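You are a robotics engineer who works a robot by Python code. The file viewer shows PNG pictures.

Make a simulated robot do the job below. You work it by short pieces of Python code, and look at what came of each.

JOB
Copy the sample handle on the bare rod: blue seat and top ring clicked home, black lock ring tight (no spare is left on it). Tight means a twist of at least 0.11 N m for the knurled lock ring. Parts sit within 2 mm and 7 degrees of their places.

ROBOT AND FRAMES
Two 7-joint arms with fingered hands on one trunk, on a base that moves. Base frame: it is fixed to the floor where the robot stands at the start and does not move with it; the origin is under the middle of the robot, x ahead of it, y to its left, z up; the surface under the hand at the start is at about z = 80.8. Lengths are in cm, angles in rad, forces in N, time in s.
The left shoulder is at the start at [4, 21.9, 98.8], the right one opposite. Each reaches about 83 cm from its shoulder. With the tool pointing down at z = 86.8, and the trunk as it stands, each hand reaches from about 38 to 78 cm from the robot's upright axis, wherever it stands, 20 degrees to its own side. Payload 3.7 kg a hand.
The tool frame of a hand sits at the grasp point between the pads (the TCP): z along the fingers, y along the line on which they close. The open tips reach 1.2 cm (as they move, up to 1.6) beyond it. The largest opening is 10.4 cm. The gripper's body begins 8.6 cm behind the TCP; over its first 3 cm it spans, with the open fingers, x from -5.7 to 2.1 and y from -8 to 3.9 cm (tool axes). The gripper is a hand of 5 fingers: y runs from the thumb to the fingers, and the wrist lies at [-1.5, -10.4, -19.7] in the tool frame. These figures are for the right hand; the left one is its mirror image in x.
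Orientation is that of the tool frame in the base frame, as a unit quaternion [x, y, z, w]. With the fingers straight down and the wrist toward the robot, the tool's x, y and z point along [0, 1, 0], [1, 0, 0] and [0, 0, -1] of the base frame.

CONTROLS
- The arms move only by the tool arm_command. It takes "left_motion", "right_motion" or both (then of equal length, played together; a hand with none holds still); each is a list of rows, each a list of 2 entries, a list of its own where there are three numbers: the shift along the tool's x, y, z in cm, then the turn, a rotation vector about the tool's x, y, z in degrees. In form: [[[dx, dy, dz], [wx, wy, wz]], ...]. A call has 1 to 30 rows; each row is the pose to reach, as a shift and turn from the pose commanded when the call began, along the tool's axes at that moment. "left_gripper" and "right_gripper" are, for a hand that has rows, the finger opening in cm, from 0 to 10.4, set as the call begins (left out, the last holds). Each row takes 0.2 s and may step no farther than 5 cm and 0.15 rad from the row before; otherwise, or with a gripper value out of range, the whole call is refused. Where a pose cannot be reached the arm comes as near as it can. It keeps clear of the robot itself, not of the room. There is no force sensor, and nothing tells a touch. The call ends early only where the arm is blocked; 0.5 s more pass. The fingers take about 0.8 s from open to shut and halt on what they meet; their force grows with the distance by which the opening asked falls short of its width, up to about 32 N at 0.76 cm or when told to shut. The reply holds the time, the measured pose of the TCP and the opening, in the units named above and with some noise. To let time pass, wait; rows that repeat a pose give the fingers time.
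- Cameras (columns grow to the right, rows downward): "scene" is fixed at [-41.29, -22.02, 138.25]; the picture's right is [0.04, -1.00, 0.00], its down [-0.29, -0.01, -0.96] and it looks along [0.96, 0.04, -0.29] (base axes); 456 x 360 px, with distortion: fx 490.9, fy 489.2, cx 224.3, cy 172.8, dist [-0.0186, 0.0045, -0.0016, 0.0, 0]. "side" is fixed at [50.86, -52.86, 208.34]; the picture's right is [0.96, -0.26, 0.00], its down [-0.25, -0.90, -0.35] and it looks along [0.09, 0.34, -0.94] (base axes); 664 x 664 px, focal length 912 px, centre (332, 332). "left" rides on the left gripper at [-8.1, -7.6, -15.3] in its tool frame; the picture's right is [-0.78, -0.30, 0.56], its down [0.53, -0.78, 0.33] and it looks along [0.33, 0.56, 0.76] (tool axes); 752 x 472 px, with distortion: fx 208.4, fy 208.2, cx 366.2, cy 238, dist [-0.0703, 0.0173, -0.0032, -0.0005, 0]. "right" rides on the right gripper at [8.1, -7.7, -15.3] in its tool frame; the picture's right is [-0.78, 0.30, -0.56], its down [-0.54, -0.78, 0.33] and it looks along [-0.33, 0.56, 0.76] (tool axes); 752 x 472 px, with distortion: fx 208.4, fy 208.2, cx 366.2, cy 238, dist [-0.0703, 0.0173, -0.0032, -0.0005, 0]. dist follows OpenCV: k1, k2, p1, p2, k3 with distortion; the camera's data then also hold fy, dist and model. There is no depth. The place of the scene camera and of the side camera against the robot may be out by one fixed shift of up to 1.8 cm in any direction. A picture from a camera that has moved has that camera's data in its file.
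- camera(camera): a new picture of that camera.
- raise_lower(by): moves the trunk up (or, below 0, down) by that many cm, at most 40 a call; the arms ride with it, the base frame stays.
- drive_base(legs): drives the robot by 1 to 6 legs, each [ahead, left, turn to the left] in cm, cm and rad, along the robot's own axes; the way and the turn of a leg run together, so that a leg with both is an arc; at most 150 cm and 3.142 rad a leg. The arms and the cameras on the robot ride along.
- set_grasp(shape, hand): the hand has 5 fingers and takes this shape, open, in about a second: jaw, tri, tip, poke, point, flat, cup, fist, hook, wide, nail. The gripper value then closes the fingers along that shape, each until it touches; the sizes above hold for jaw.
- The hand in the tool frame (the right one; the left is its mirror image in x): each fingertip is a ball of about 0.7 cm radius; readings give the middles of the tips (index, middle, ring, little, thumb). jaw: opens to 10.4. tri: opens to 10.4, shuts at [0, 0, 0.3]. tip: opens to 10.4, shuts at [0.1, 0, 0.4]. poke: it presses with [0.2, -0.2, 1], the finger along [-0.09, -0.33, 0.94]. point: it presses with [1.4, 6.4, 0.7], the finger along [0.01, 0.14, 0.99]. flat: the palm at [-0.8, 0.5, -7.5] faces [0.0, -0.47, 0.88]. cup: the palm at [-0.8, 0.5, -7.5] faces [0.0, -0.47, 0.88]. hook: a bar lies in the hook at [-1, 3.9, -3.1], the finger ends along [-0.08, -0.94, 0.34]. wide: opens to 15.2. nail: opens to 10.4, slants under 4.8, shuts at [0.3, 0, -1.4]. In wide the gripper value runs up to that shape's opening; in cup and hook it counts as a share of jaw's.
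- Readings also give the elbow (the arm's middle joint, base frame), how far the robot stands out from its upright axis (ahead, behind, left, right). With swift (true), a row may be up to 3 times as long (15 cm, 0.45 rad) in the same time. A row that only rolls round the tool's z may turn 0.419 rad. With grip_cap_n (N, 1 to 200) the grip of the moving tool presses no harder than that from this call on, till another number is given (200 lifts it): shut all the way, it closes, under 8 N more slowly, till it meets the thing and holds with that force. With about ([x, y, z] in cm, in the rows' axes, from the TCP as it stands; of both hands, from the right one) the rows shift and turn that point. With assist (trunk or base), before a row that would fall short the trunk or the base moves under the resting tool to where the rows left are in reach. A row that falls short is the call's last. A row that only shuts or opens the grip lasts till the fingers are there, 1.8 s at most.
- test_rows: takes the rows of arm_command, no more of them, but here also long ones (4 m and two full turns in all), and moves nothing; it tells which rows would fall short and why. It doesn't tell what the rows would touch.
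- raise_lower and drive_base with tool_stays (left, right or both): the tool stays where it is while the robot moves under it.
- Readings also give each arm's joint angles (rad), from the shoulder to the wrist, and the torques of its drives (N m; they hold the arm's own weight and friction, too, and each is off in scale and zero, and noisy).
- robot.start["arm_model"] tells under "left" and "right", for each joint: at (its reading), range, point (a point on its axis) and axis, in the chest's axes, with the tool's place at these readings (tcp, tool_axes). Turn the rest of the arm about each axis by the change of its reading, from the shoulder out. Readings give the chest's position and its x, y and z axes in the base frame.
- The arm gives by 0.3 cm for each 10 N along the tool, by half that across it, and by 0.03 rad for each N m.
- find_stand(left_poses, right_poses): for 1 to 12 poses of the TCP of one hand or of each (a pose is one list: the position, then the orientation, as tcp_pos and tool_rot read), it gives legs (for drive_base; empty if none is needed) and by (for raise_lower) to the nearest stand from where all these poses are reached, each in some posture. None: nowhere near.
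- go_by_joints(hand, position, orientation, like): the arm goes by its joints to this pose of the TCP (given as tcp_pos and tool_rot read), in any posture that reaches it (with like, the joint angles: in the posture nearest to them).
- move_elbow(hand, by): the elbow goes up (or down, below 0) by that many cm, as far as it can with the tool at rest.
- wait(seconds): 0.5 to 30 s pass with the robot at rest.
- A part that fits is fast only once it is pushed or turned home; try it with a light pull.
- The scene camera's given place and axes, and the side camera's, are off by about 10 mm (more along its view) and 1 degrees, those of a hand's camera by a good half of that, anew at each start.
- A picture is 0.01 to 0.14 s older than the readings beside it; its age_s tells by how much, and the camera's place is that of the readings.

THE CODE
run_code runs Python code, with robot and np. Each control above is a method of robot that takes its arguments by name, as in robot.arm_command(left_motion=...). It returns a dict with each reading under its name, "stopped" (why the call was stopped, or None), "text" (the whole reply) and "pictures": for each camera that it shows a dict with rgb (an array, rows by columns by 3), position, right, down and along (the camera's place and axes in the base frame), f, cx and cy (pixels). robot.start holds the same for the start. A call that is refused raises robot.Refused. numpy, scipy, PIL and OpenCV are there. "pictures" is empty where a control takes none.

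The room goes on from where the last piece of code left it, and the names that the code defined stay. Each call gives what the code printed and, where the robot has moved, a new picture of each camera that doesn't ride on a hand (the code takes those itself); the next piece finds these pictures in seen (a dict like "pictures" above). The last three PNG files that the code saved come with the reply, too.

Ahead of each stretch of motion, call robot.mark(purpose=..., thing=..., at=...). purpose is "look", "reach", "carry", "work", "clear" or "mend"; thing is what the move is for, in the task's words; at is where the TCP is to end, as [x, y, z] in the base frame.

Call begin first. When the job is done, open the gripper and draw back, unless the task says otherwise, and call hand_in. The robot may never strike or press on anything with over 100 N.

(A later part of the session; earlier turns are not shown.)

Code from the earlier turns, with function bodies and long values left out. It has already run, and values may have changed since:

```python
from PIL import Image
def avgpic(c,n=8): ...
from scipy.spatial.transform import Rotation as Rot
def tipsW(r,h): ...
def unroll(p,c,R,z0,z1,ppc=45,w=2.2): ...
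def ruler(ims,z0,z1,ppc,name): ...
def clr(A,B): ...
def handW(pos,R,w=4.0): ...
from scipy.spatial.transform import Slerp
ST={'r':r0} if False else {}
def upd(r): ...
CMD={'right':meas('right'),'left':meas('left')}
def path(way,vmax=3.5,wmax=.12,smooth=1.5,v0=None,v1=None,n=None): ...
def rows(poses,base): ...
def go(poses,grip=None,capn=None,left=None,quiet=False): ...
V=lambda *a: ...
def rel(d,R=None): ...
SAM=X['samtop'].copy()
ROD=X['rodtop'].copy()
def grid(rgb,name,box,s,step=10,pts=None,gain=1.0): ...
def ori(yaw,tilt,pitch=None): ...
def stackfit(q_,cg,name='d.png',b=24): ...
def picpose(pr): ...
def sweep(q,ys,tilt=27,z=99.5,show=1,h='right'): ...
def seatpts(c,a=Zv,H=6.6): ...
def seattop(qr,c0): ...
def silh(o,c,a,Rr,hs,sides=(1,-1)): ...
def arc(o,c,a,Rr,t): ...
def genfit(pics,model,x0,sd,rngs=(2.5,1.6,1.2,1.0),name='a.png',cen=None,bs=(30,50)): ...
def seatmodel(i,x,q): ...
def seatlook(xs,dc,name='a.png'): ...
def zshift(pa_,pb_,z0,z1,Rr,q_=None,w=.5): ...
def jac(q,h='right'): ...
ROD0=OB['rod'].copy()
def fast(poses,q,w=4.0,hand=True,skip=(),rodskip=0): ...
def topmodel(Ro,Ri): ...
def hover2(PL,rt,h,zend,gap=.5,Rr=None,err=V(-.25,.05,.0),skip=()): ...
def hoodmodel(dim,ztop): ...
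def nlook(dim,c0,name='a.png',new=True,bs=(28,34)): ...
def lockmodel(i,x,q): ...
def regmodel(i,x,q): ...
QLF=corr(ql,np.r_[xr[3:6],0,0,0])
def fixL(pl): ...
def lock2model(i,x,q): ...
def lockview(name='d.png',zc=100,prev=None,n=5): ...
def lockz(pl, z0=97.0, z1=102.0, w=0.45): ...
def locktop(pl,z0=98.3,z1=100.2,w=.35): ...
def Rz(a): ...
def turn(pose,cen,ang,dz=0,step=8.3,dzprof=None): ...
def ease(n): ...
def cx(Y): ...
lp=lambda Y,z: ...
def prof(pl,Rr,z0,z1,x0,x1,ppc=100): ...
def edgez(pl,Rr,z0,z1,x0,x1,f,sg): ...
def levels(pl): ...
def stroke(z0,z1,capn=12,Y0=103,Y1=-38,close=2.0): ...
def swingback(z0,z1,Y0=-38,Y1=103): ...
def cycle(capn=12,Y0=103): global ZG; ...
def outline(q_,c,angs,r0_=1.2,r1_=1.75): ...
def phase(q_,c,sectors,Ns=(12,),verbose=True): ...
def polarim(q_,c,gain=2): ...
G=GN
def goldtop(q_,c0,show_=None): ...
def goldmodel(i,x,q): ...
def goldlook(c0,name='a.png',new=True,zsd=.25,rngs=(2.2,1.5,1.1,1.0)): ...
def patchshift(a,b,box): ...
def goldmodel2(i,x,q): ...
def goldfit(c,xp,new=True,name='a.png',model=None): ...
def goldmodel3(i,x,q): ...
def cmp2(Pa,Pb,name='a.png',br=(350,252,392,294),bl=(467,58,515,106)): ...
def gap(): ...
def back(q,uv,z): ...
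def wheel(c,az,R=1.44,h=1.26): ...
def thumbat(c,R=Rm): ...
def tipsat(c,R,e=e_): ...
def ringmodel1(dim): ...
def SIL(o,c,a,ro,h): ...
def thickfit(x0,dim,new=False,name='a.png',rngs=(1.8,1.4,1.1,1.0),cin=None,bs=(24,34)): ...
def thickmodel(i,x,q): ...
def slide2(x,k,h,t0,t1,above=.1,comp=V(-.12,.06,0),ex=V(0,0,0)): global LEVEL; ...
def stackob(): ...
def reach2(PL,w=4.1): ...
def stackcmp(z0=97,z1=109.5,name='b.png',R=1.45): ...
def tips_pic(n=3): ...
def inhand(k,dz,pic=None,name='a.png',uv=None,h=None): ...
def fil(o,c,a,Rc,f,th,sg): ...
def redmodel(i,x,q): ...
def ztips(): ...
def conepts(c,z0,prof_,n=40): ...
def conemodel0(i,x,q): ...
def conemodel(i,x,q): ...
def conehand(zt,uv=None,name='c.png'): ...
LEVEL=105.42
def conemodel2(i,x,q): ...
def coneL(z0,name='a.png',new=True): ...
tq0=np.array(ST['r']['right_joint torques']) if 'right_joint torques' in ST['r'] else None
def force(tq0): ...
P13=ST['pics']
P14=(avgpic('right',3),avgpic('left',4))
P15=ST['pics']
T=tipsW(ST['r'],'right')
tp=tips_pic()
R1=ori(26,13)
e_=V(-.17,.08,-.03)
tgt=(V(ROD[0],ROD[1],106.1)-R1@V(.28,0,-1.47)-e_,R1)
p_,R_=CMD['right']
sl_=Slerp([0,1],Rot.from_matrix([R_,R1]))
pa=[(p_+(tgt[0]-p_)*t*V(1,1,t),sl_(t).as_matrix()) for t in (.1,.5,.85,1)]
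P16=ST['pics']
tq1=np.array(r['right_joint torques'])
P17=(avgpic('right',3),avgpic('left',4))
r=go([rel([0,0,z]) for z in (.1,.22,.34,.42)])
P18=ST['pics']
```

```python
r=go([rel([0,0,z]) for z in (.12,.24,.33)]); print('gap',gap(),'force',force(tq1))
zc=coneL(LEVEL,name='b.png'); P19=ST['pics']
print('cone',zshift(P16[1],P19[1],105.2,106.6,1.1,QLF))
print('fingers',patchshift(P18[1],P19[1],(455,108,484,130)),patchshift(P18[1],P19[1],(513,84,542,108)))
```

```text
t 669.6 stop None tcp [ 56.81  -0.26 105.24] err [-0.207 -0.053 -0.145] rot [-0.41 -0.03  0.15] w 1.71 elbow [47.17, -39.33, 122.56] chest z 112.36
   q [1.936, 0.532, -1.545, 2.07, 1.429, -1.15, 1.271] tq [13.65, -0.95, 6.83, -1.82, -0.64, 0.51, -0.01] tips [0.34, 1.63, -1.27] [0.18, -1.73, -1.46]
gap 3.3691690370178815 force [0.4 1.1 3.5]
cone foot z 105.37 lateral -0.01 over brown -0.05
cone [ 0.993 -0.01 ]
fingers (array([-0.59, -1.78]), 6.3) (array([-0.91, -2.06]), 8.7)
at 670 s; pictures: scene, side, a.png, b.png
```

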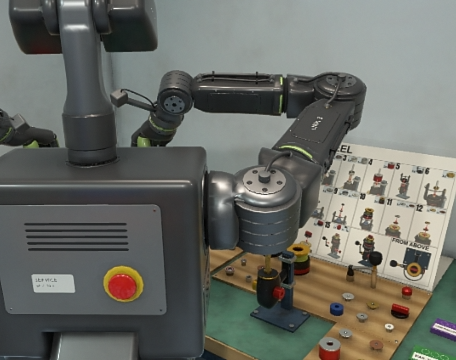

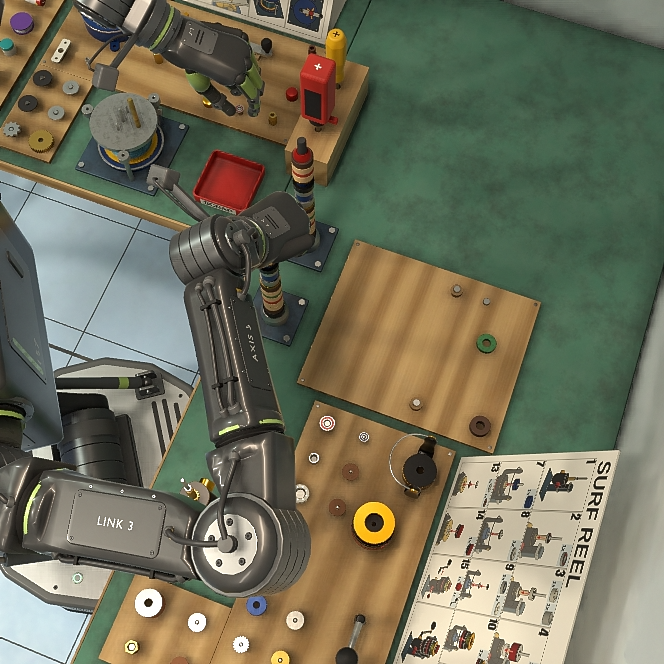

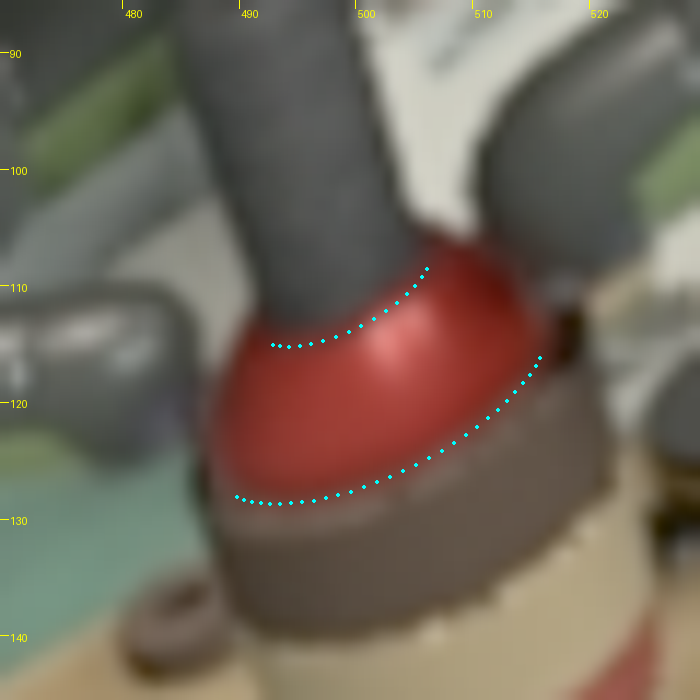

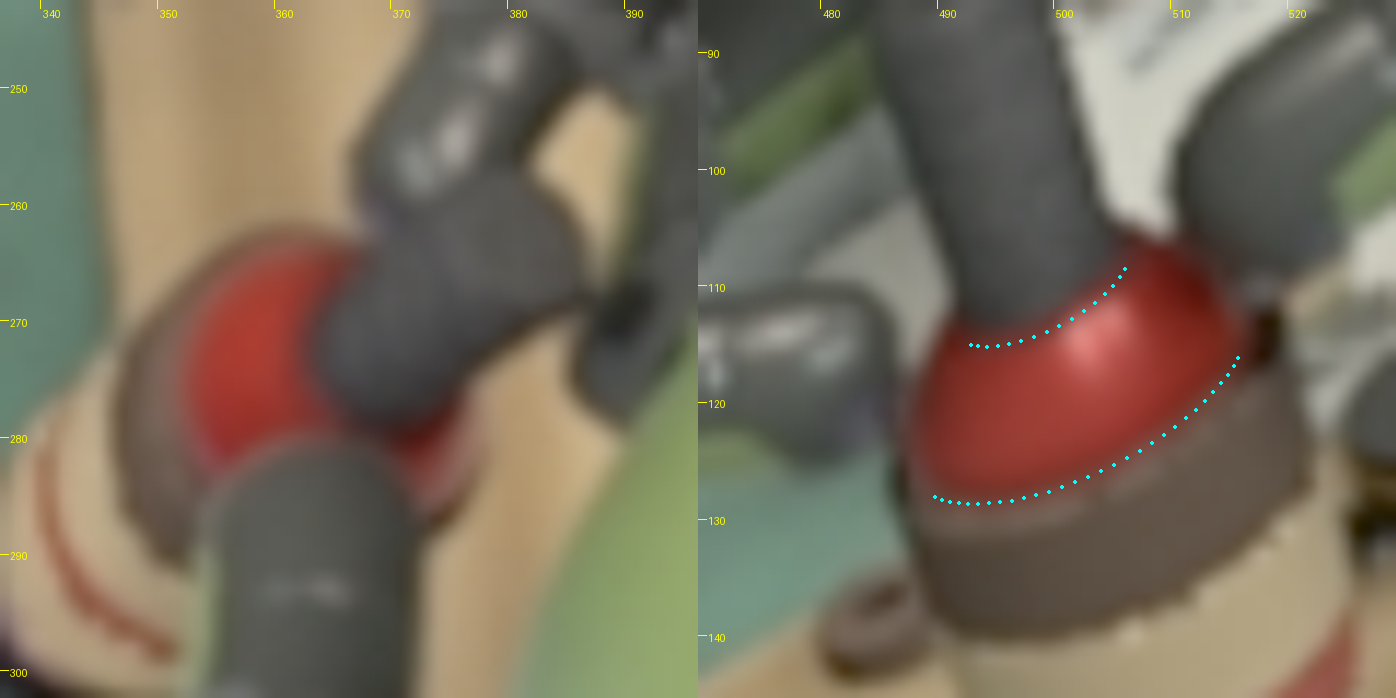

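```python
p_,R_=CMD['right']; s=-R_[:,0].copy(); s[2]=0; s/=np.linalg.norm(s)
W=[(p_,R_),(p_+s*2.0+[0,0,1.2],R_),(p_+s*6+[-1.5,0,4.5],R_),(p_+s*11+[-6,-2,7.5],ori(20,12))]
pa=[(p_+[0,0,-.1],R_)]+path(W,smooth=.9,vmax=3.2)
q,b=fast(pa,np.array(ST['r']['right_joint angles']),5.0); print(b,[round(float(clr(handW(p,R,4.5)[8:],ROD0)),1) for p,R in pa],np.round(pa[-1][0],1))
assert b['er']<.2 and b['arm']>2
robot.mark(purpose='clear',thing='top ring',at=np.round(pa[-1][0],1).tolist())
r=go(pa,grip=5.0,capn=30)
print(r['left_tcp_pos'],r['left_gripper_width'],r['left_shape'])
pl=fixL(avgpic('left',8))
ruler([unroll(pl,ROD,1.45,82,109.5,36),unroll(pl,V(*SAM[:2],0),1.45,82,109.5,36)],82,109.5,36,'b.png')
ruler([unroll(pl,ROD,1.2,96,109.5,66),unroll(pl,V(*SAM[:2],0),1.2,96,109.5,66)],96,109.5,66,'c.png')
grid(pl['rgb'],'a.png',(340,60,600,320),3.6,step=0,gain=1.4)
```

```text
{'arm': 11.4, 'rod': 4.4, 'hand': 99.0, 'part': 99.0, 'mg': 0.4, 'q6': 1.14, 'er': 0.0, 'ez': 123.3} [0.4, 1.2, 2.8, 5.1, 8.1, 10.6, 12.2, 13.0] [ 55.8 -12.1 112.9]
t 671.8 stop None tcp [ 55.68 -12.07 112.83] err [-0.159  0.024 -0.055] rot [0.03 0.01 0.22] w 5.0 elbow [39.33, -47.99, 123.35] chest z 112.07
   q [2.101, 0.873, -1.445, 2.117, 1.71, -1.309, 1.065] tq [10.18, -3.68, 5.03, -2.37, -0.47, 0.35, -0.02] tips [0.14, 3.18, -1.23] [0.06, -3.22, -1.36]
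[58.12, 19.02, 105.88] 1.68 tip
at 672 s; pictures: scene, side, b.png, c.png, a.png
```

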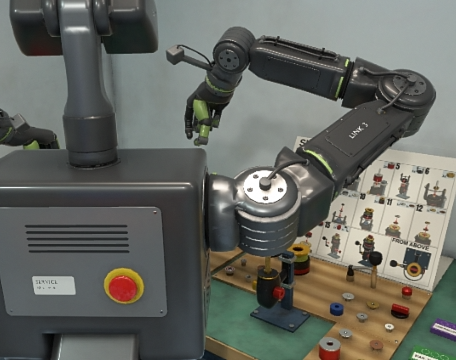

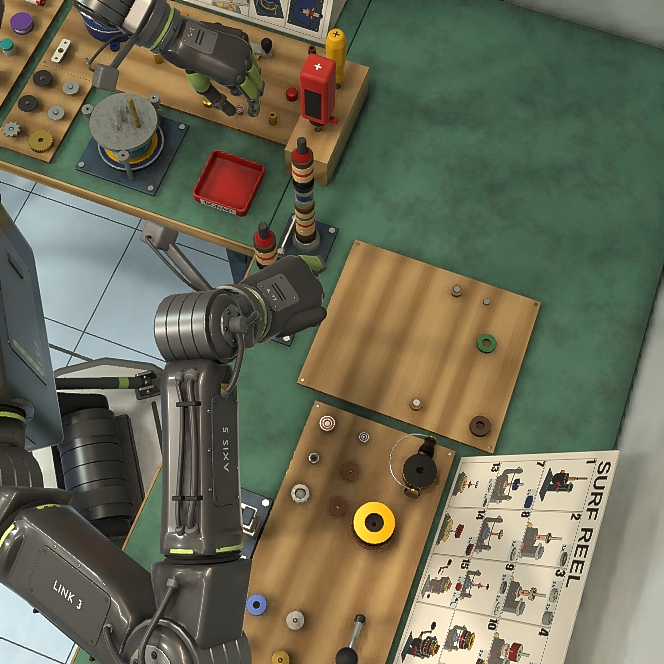

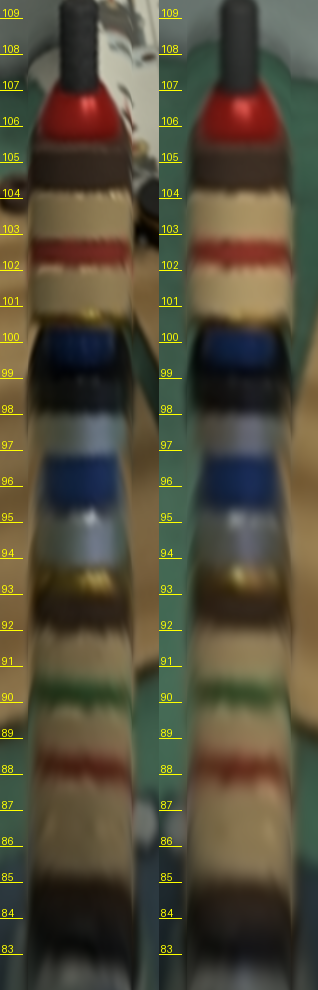

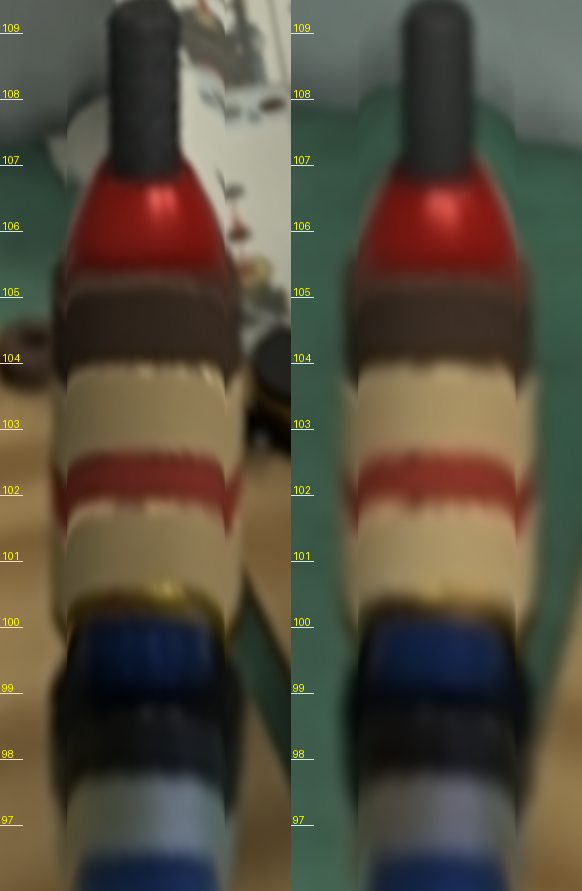

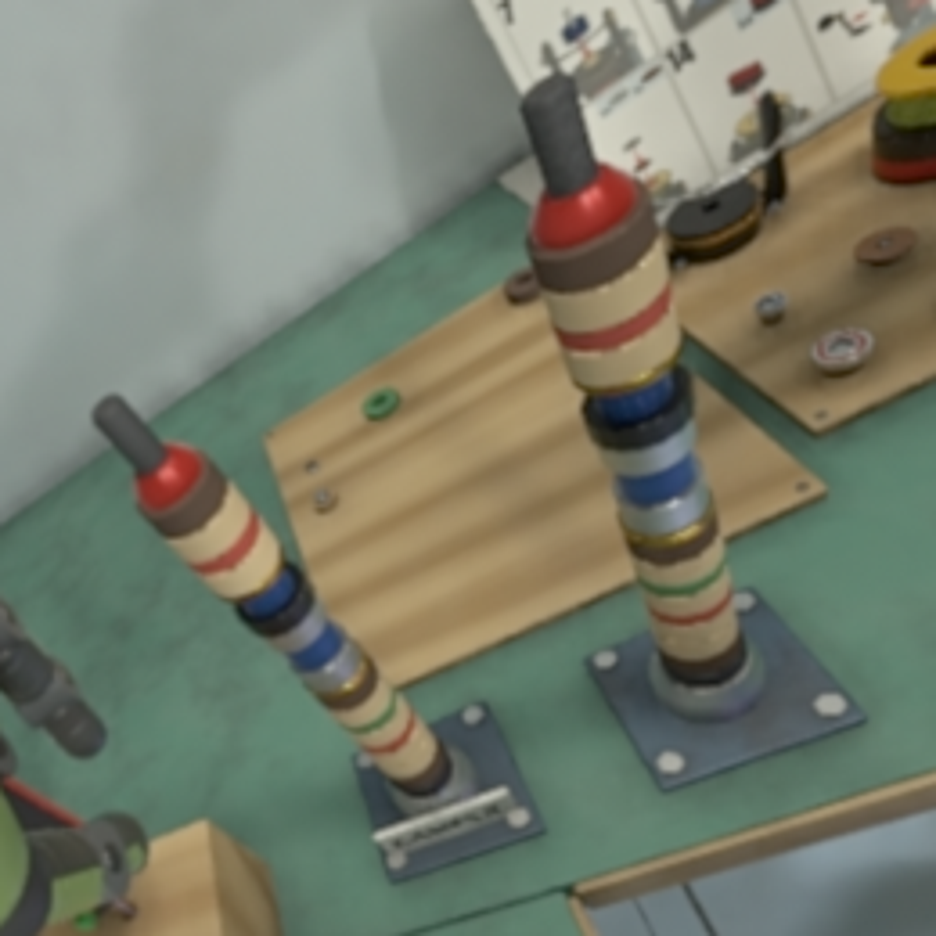

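```python
s0=np.asarray(robot.start['pictures']['side']['rgb']).astype(np.uint8); s1=np.clip(np.asarray(avgpic('side',3)['rgb']),0,255).astype(np.uint8)
Image.fromarray(np.concatenate([s0,s1],1)).resize((1992,996),Image.LANCZOS).save('a.png')
c0_=np.asarray(robot.start['pictures']['scene']['rgb']).astype(np.uint8); c1_=np.clip(np.asarray(avgpic('scene',3)['rgb']),0,255).astype(np.uint8)
Image.fromarray(np.concatenate([c0_,c1_],1)).resize((1824,720),Image.LANCZOS).save('b.png')
for z0,z1,Rr_ in ((84,87,1.45),(87,91,1.45),(91,94,1.45),(94,97.5,1.2),(97.2,99.4,1.45),(100,103.3,1.45),(103.3,105.3,1.45),(105,107.3,1.0)):
    A=unroll(pl,V(*SAM[:2],0),Rr_,z0,z1,50,.5).mean(1); best=[]
    for s_ in np.arange(-.5,.51,.01):
        B=unroll(pl,ROD,Rr_,z0+s_,z1+s_,50,.5).mean(1); n=min(len(A),len(B)); a_,b_=np.diff(A[:n],axis=0),np.diff(B[:n],axis=0)
        best.append(((a_*b_).sum()/np.sqrt((a_*a_).sum()*(b_*b_).sum()),s_))
    print(z0,z1,np.round(max(best),2))
```

```text
84 87 [0.99 0.08]
87 91 [0.93 0.03]
91 94 [ 0.91 -0.12]
94 97.5 [0.97 0.  ]
97.2 99.4 [0.99 0.  ]
100 103.3 [0.95 0.04]
103.3 105.3 [0.96 0.01]
105 107.3 [0.96 0.04]
at 672 s; pictures: a.png, b.png
```

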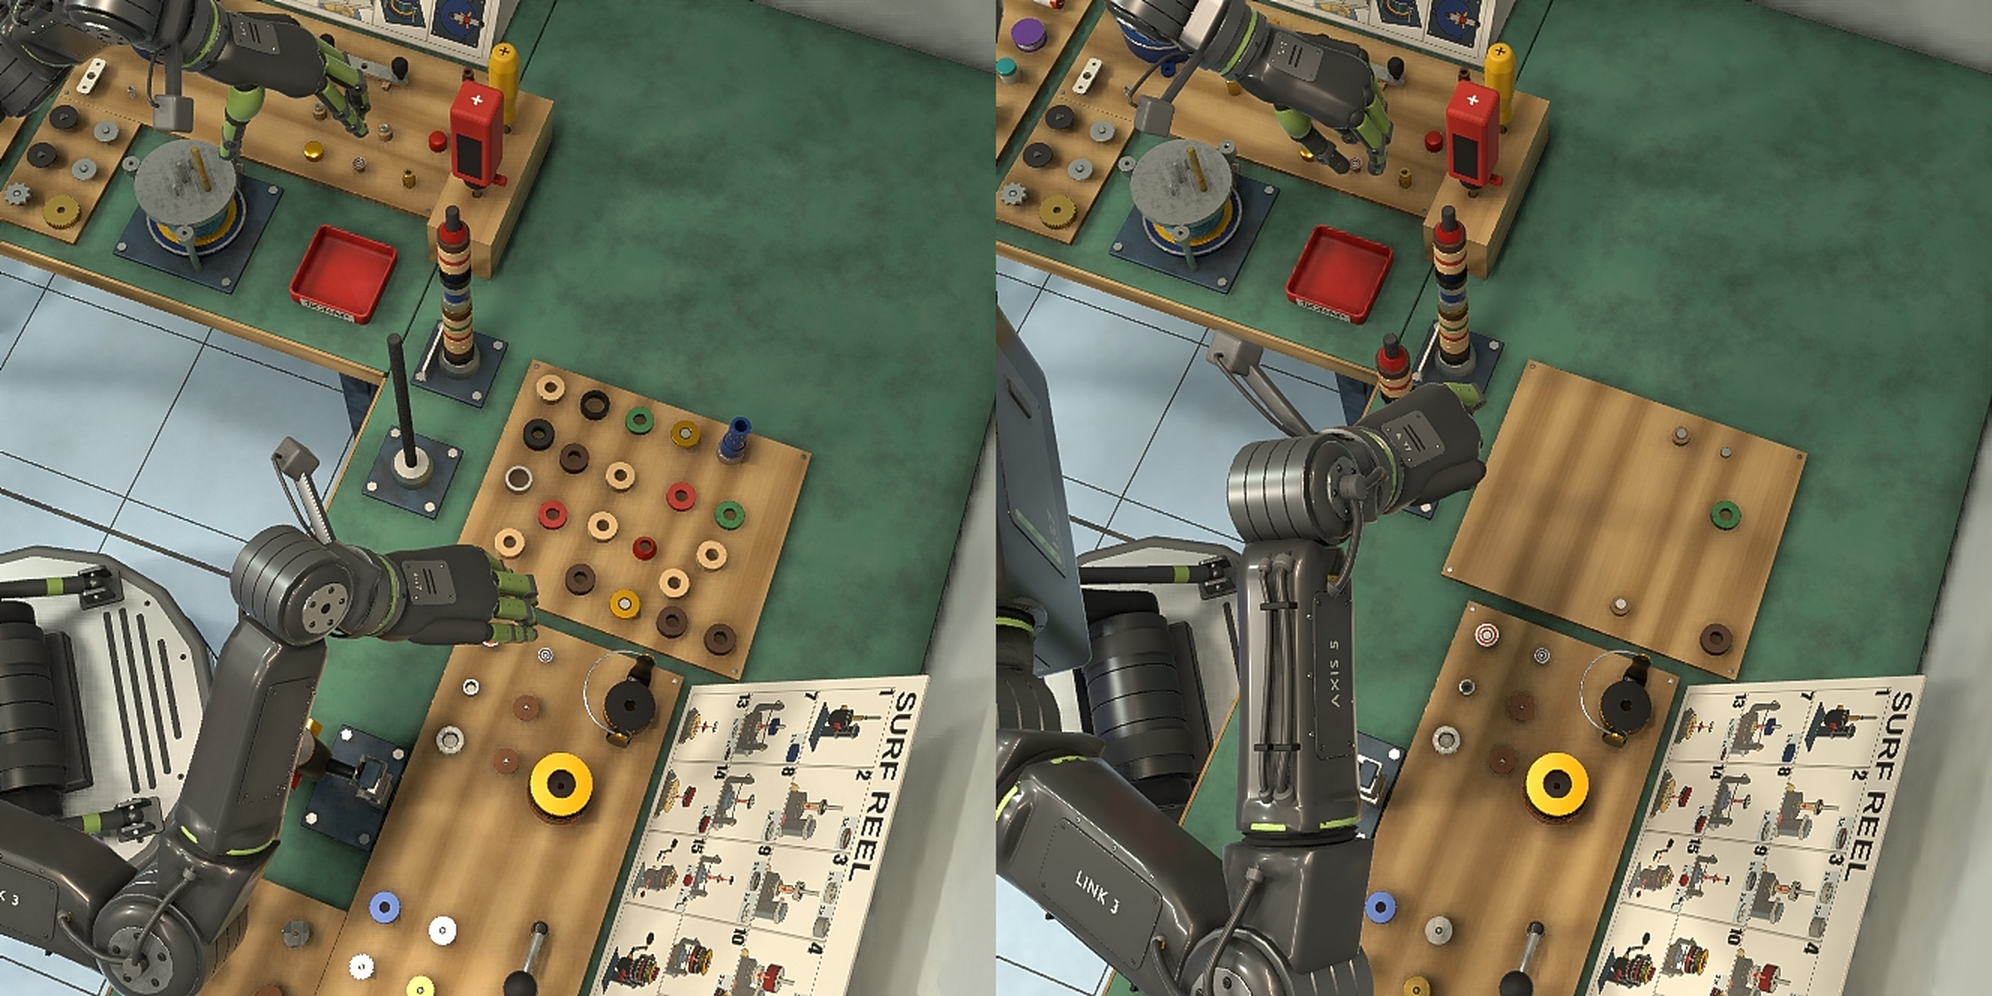

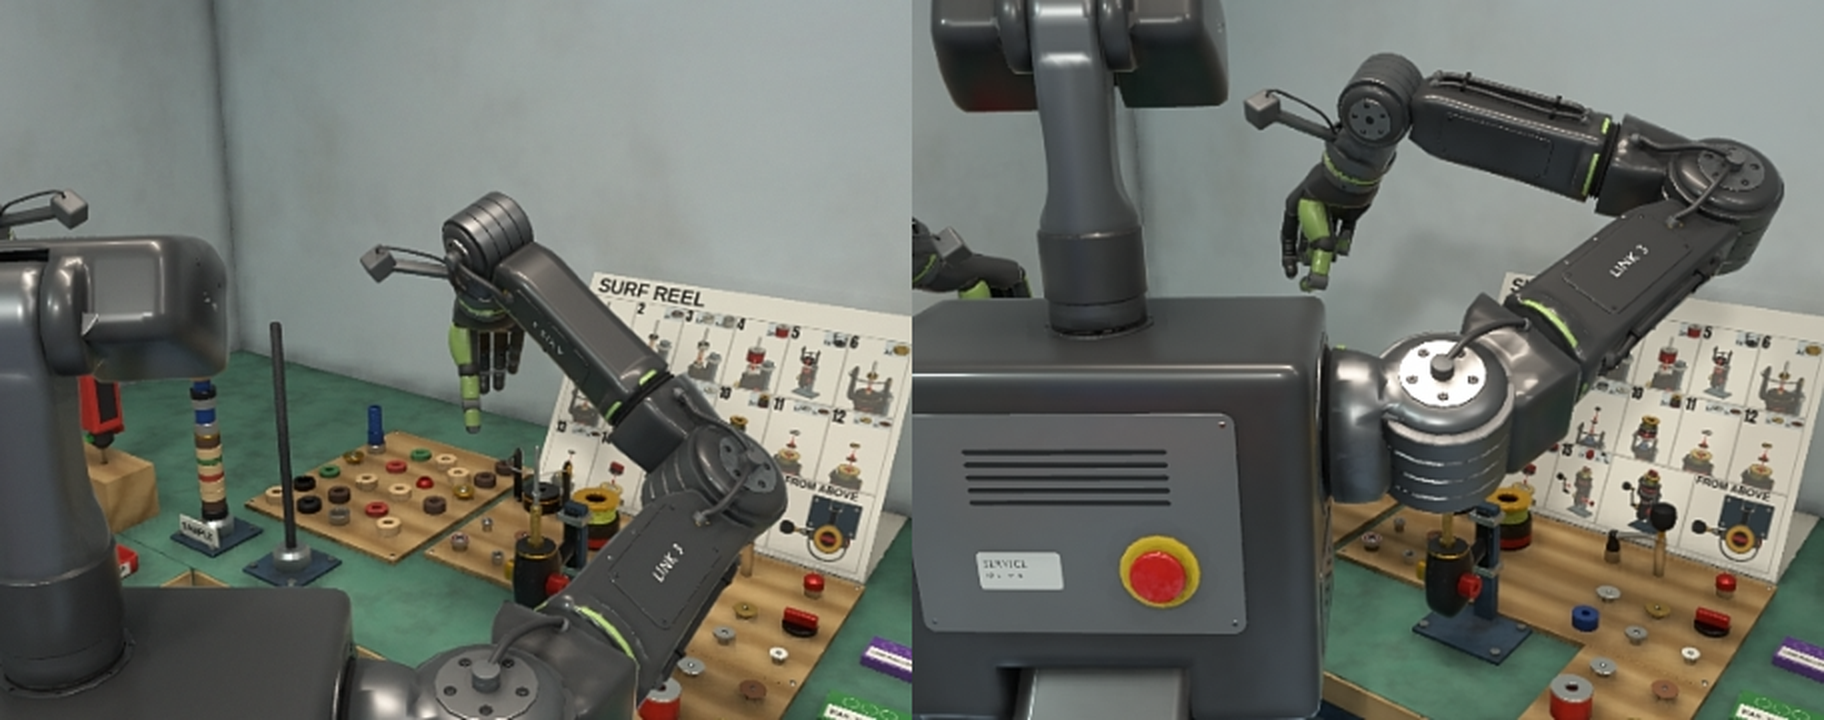

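```python
pL,RL=CMD['left']; print(pL,ST['r']['left_tcp_pos'])
assert np.linalg.norm(pL-np.array(ST['r']['left_tcp_pos']))<1
la=[(pL+V(-5,2,3)*t,RL) for t in (.25,.65,1)]
t_=robot.test_rows(left_motion=rows(la,CMD['left'])); print(t_['text'][:300])
```

```text
[ 58.247  19.087 105.688] [58.12, 19.02, 105.88]
every row is in reach
left fingertips at the last pose, as now bent (base frame): [[54.6, 20.4, 108.7], [52.2, 22.7, 113.1], [52.4, 24.3, 113.9], [52.6, 25.5, 114.4], [51.9, 21.8, 108.0]]
at 672 s; pictures: scene, side
```

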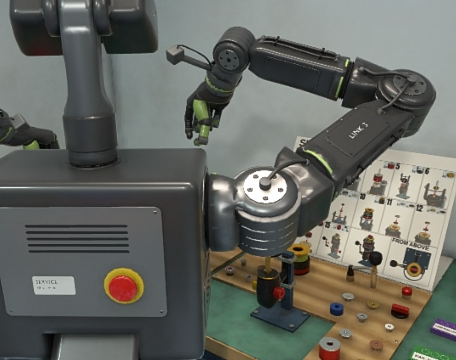

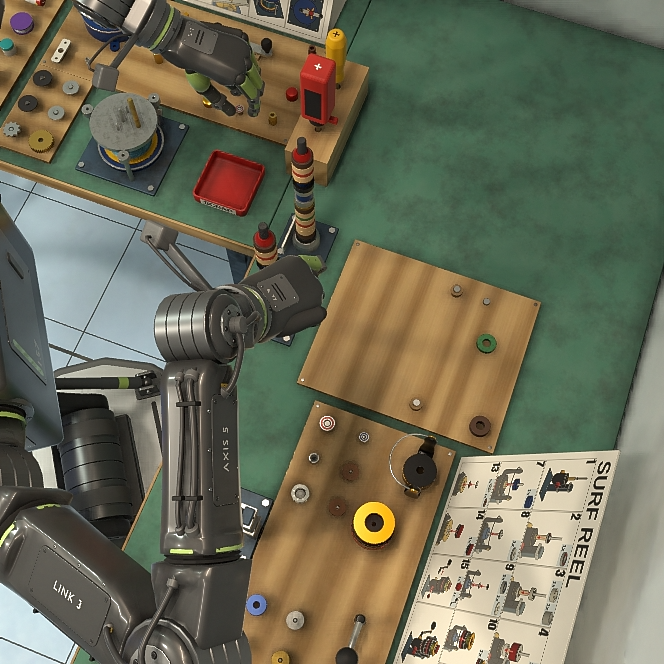

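```python
print(ST['r']['left_elbow']); assert ST['r']['left_elbow'][2]>103
la=[(pL+V(-4,1,3)*t,RL) for t in (.25,.65,1)]
robot.mark(purpose='clear',thing='handle',at=np.round(la[-1][0],1).tolist())
r=upd(robot.arm_command(left_motion=rows(la,CMD['left']),left_gripper=6.0,grip_cap_n=30)); CMD['left']=la[-1]
print(r['stopped'],r['left_tcp_pos'],r['left_gripper_width'],r['left_elbow'],r['right_gripper_width'])
Image.fromarray(np.clip(np.asarray(avgpic('left',3)['rgb'],float)*1.3,0,255).astype(np.uint8)).resize((1504,944),Image.LANCZOS).save('a.png')
```

```text
[29.68, 49.68, 110.97]
None [54.23, 20.1, 108.68] 6.02 [26.74, 50.02, 112.53] 5.0
at 673 s; pictures: scene, side, a.png
```

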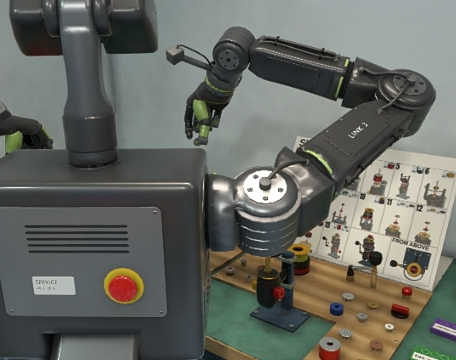

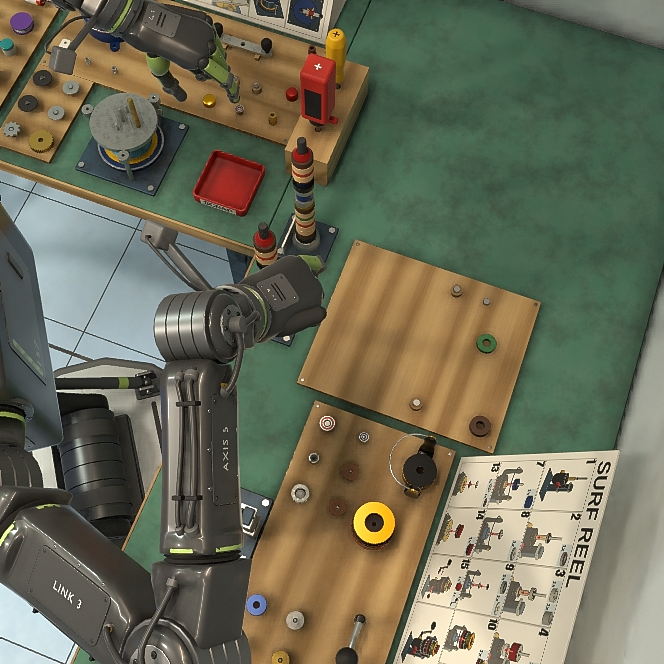

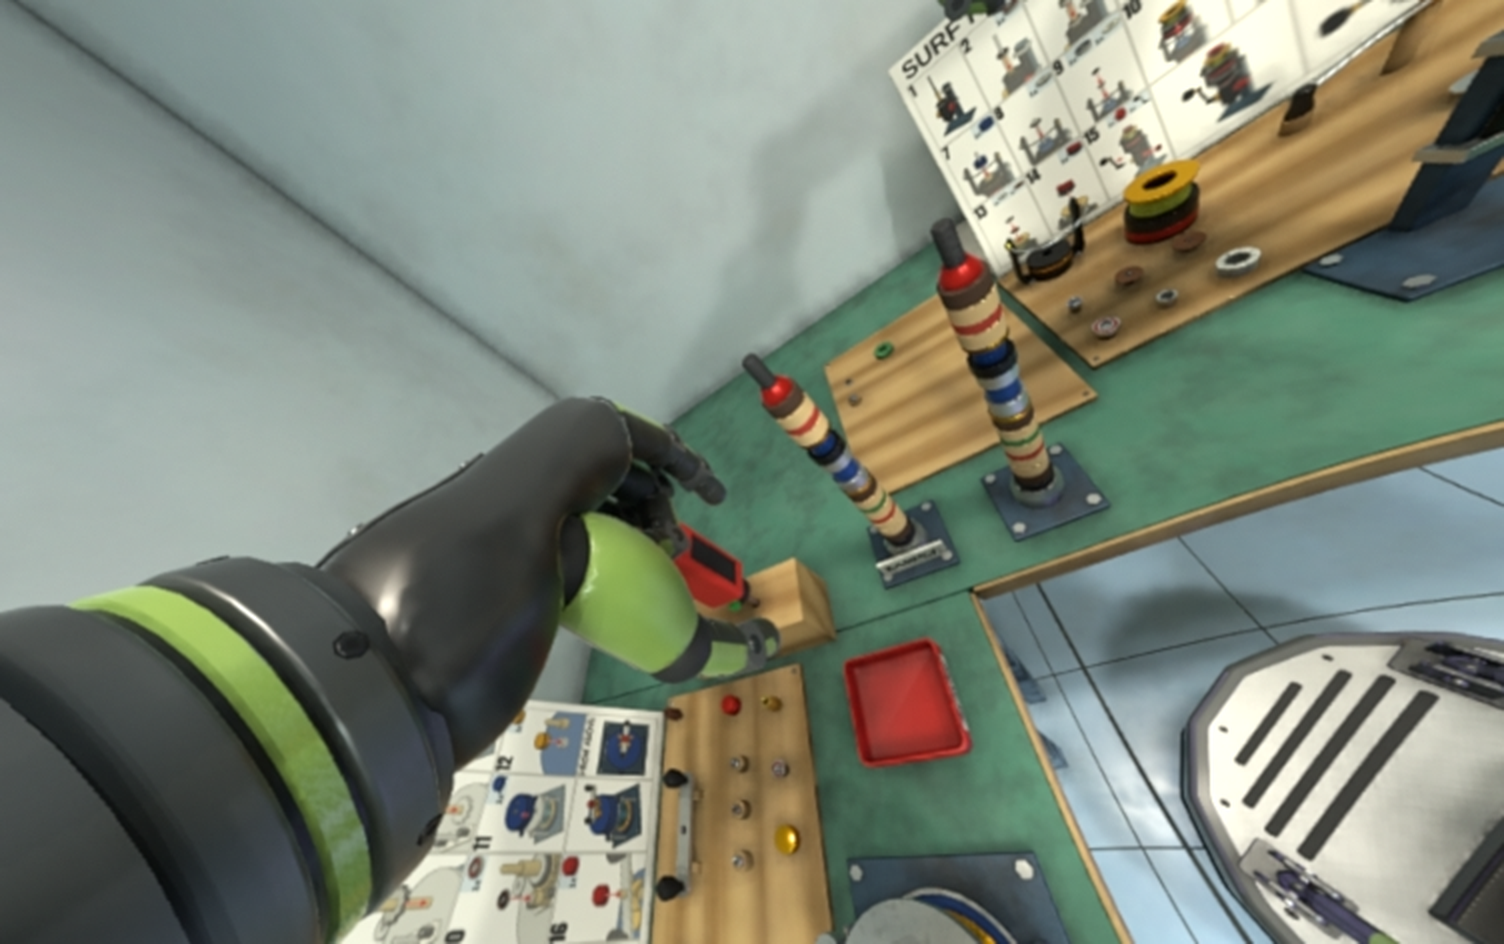

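Request:
hand_in()

```text
Handed in.
```

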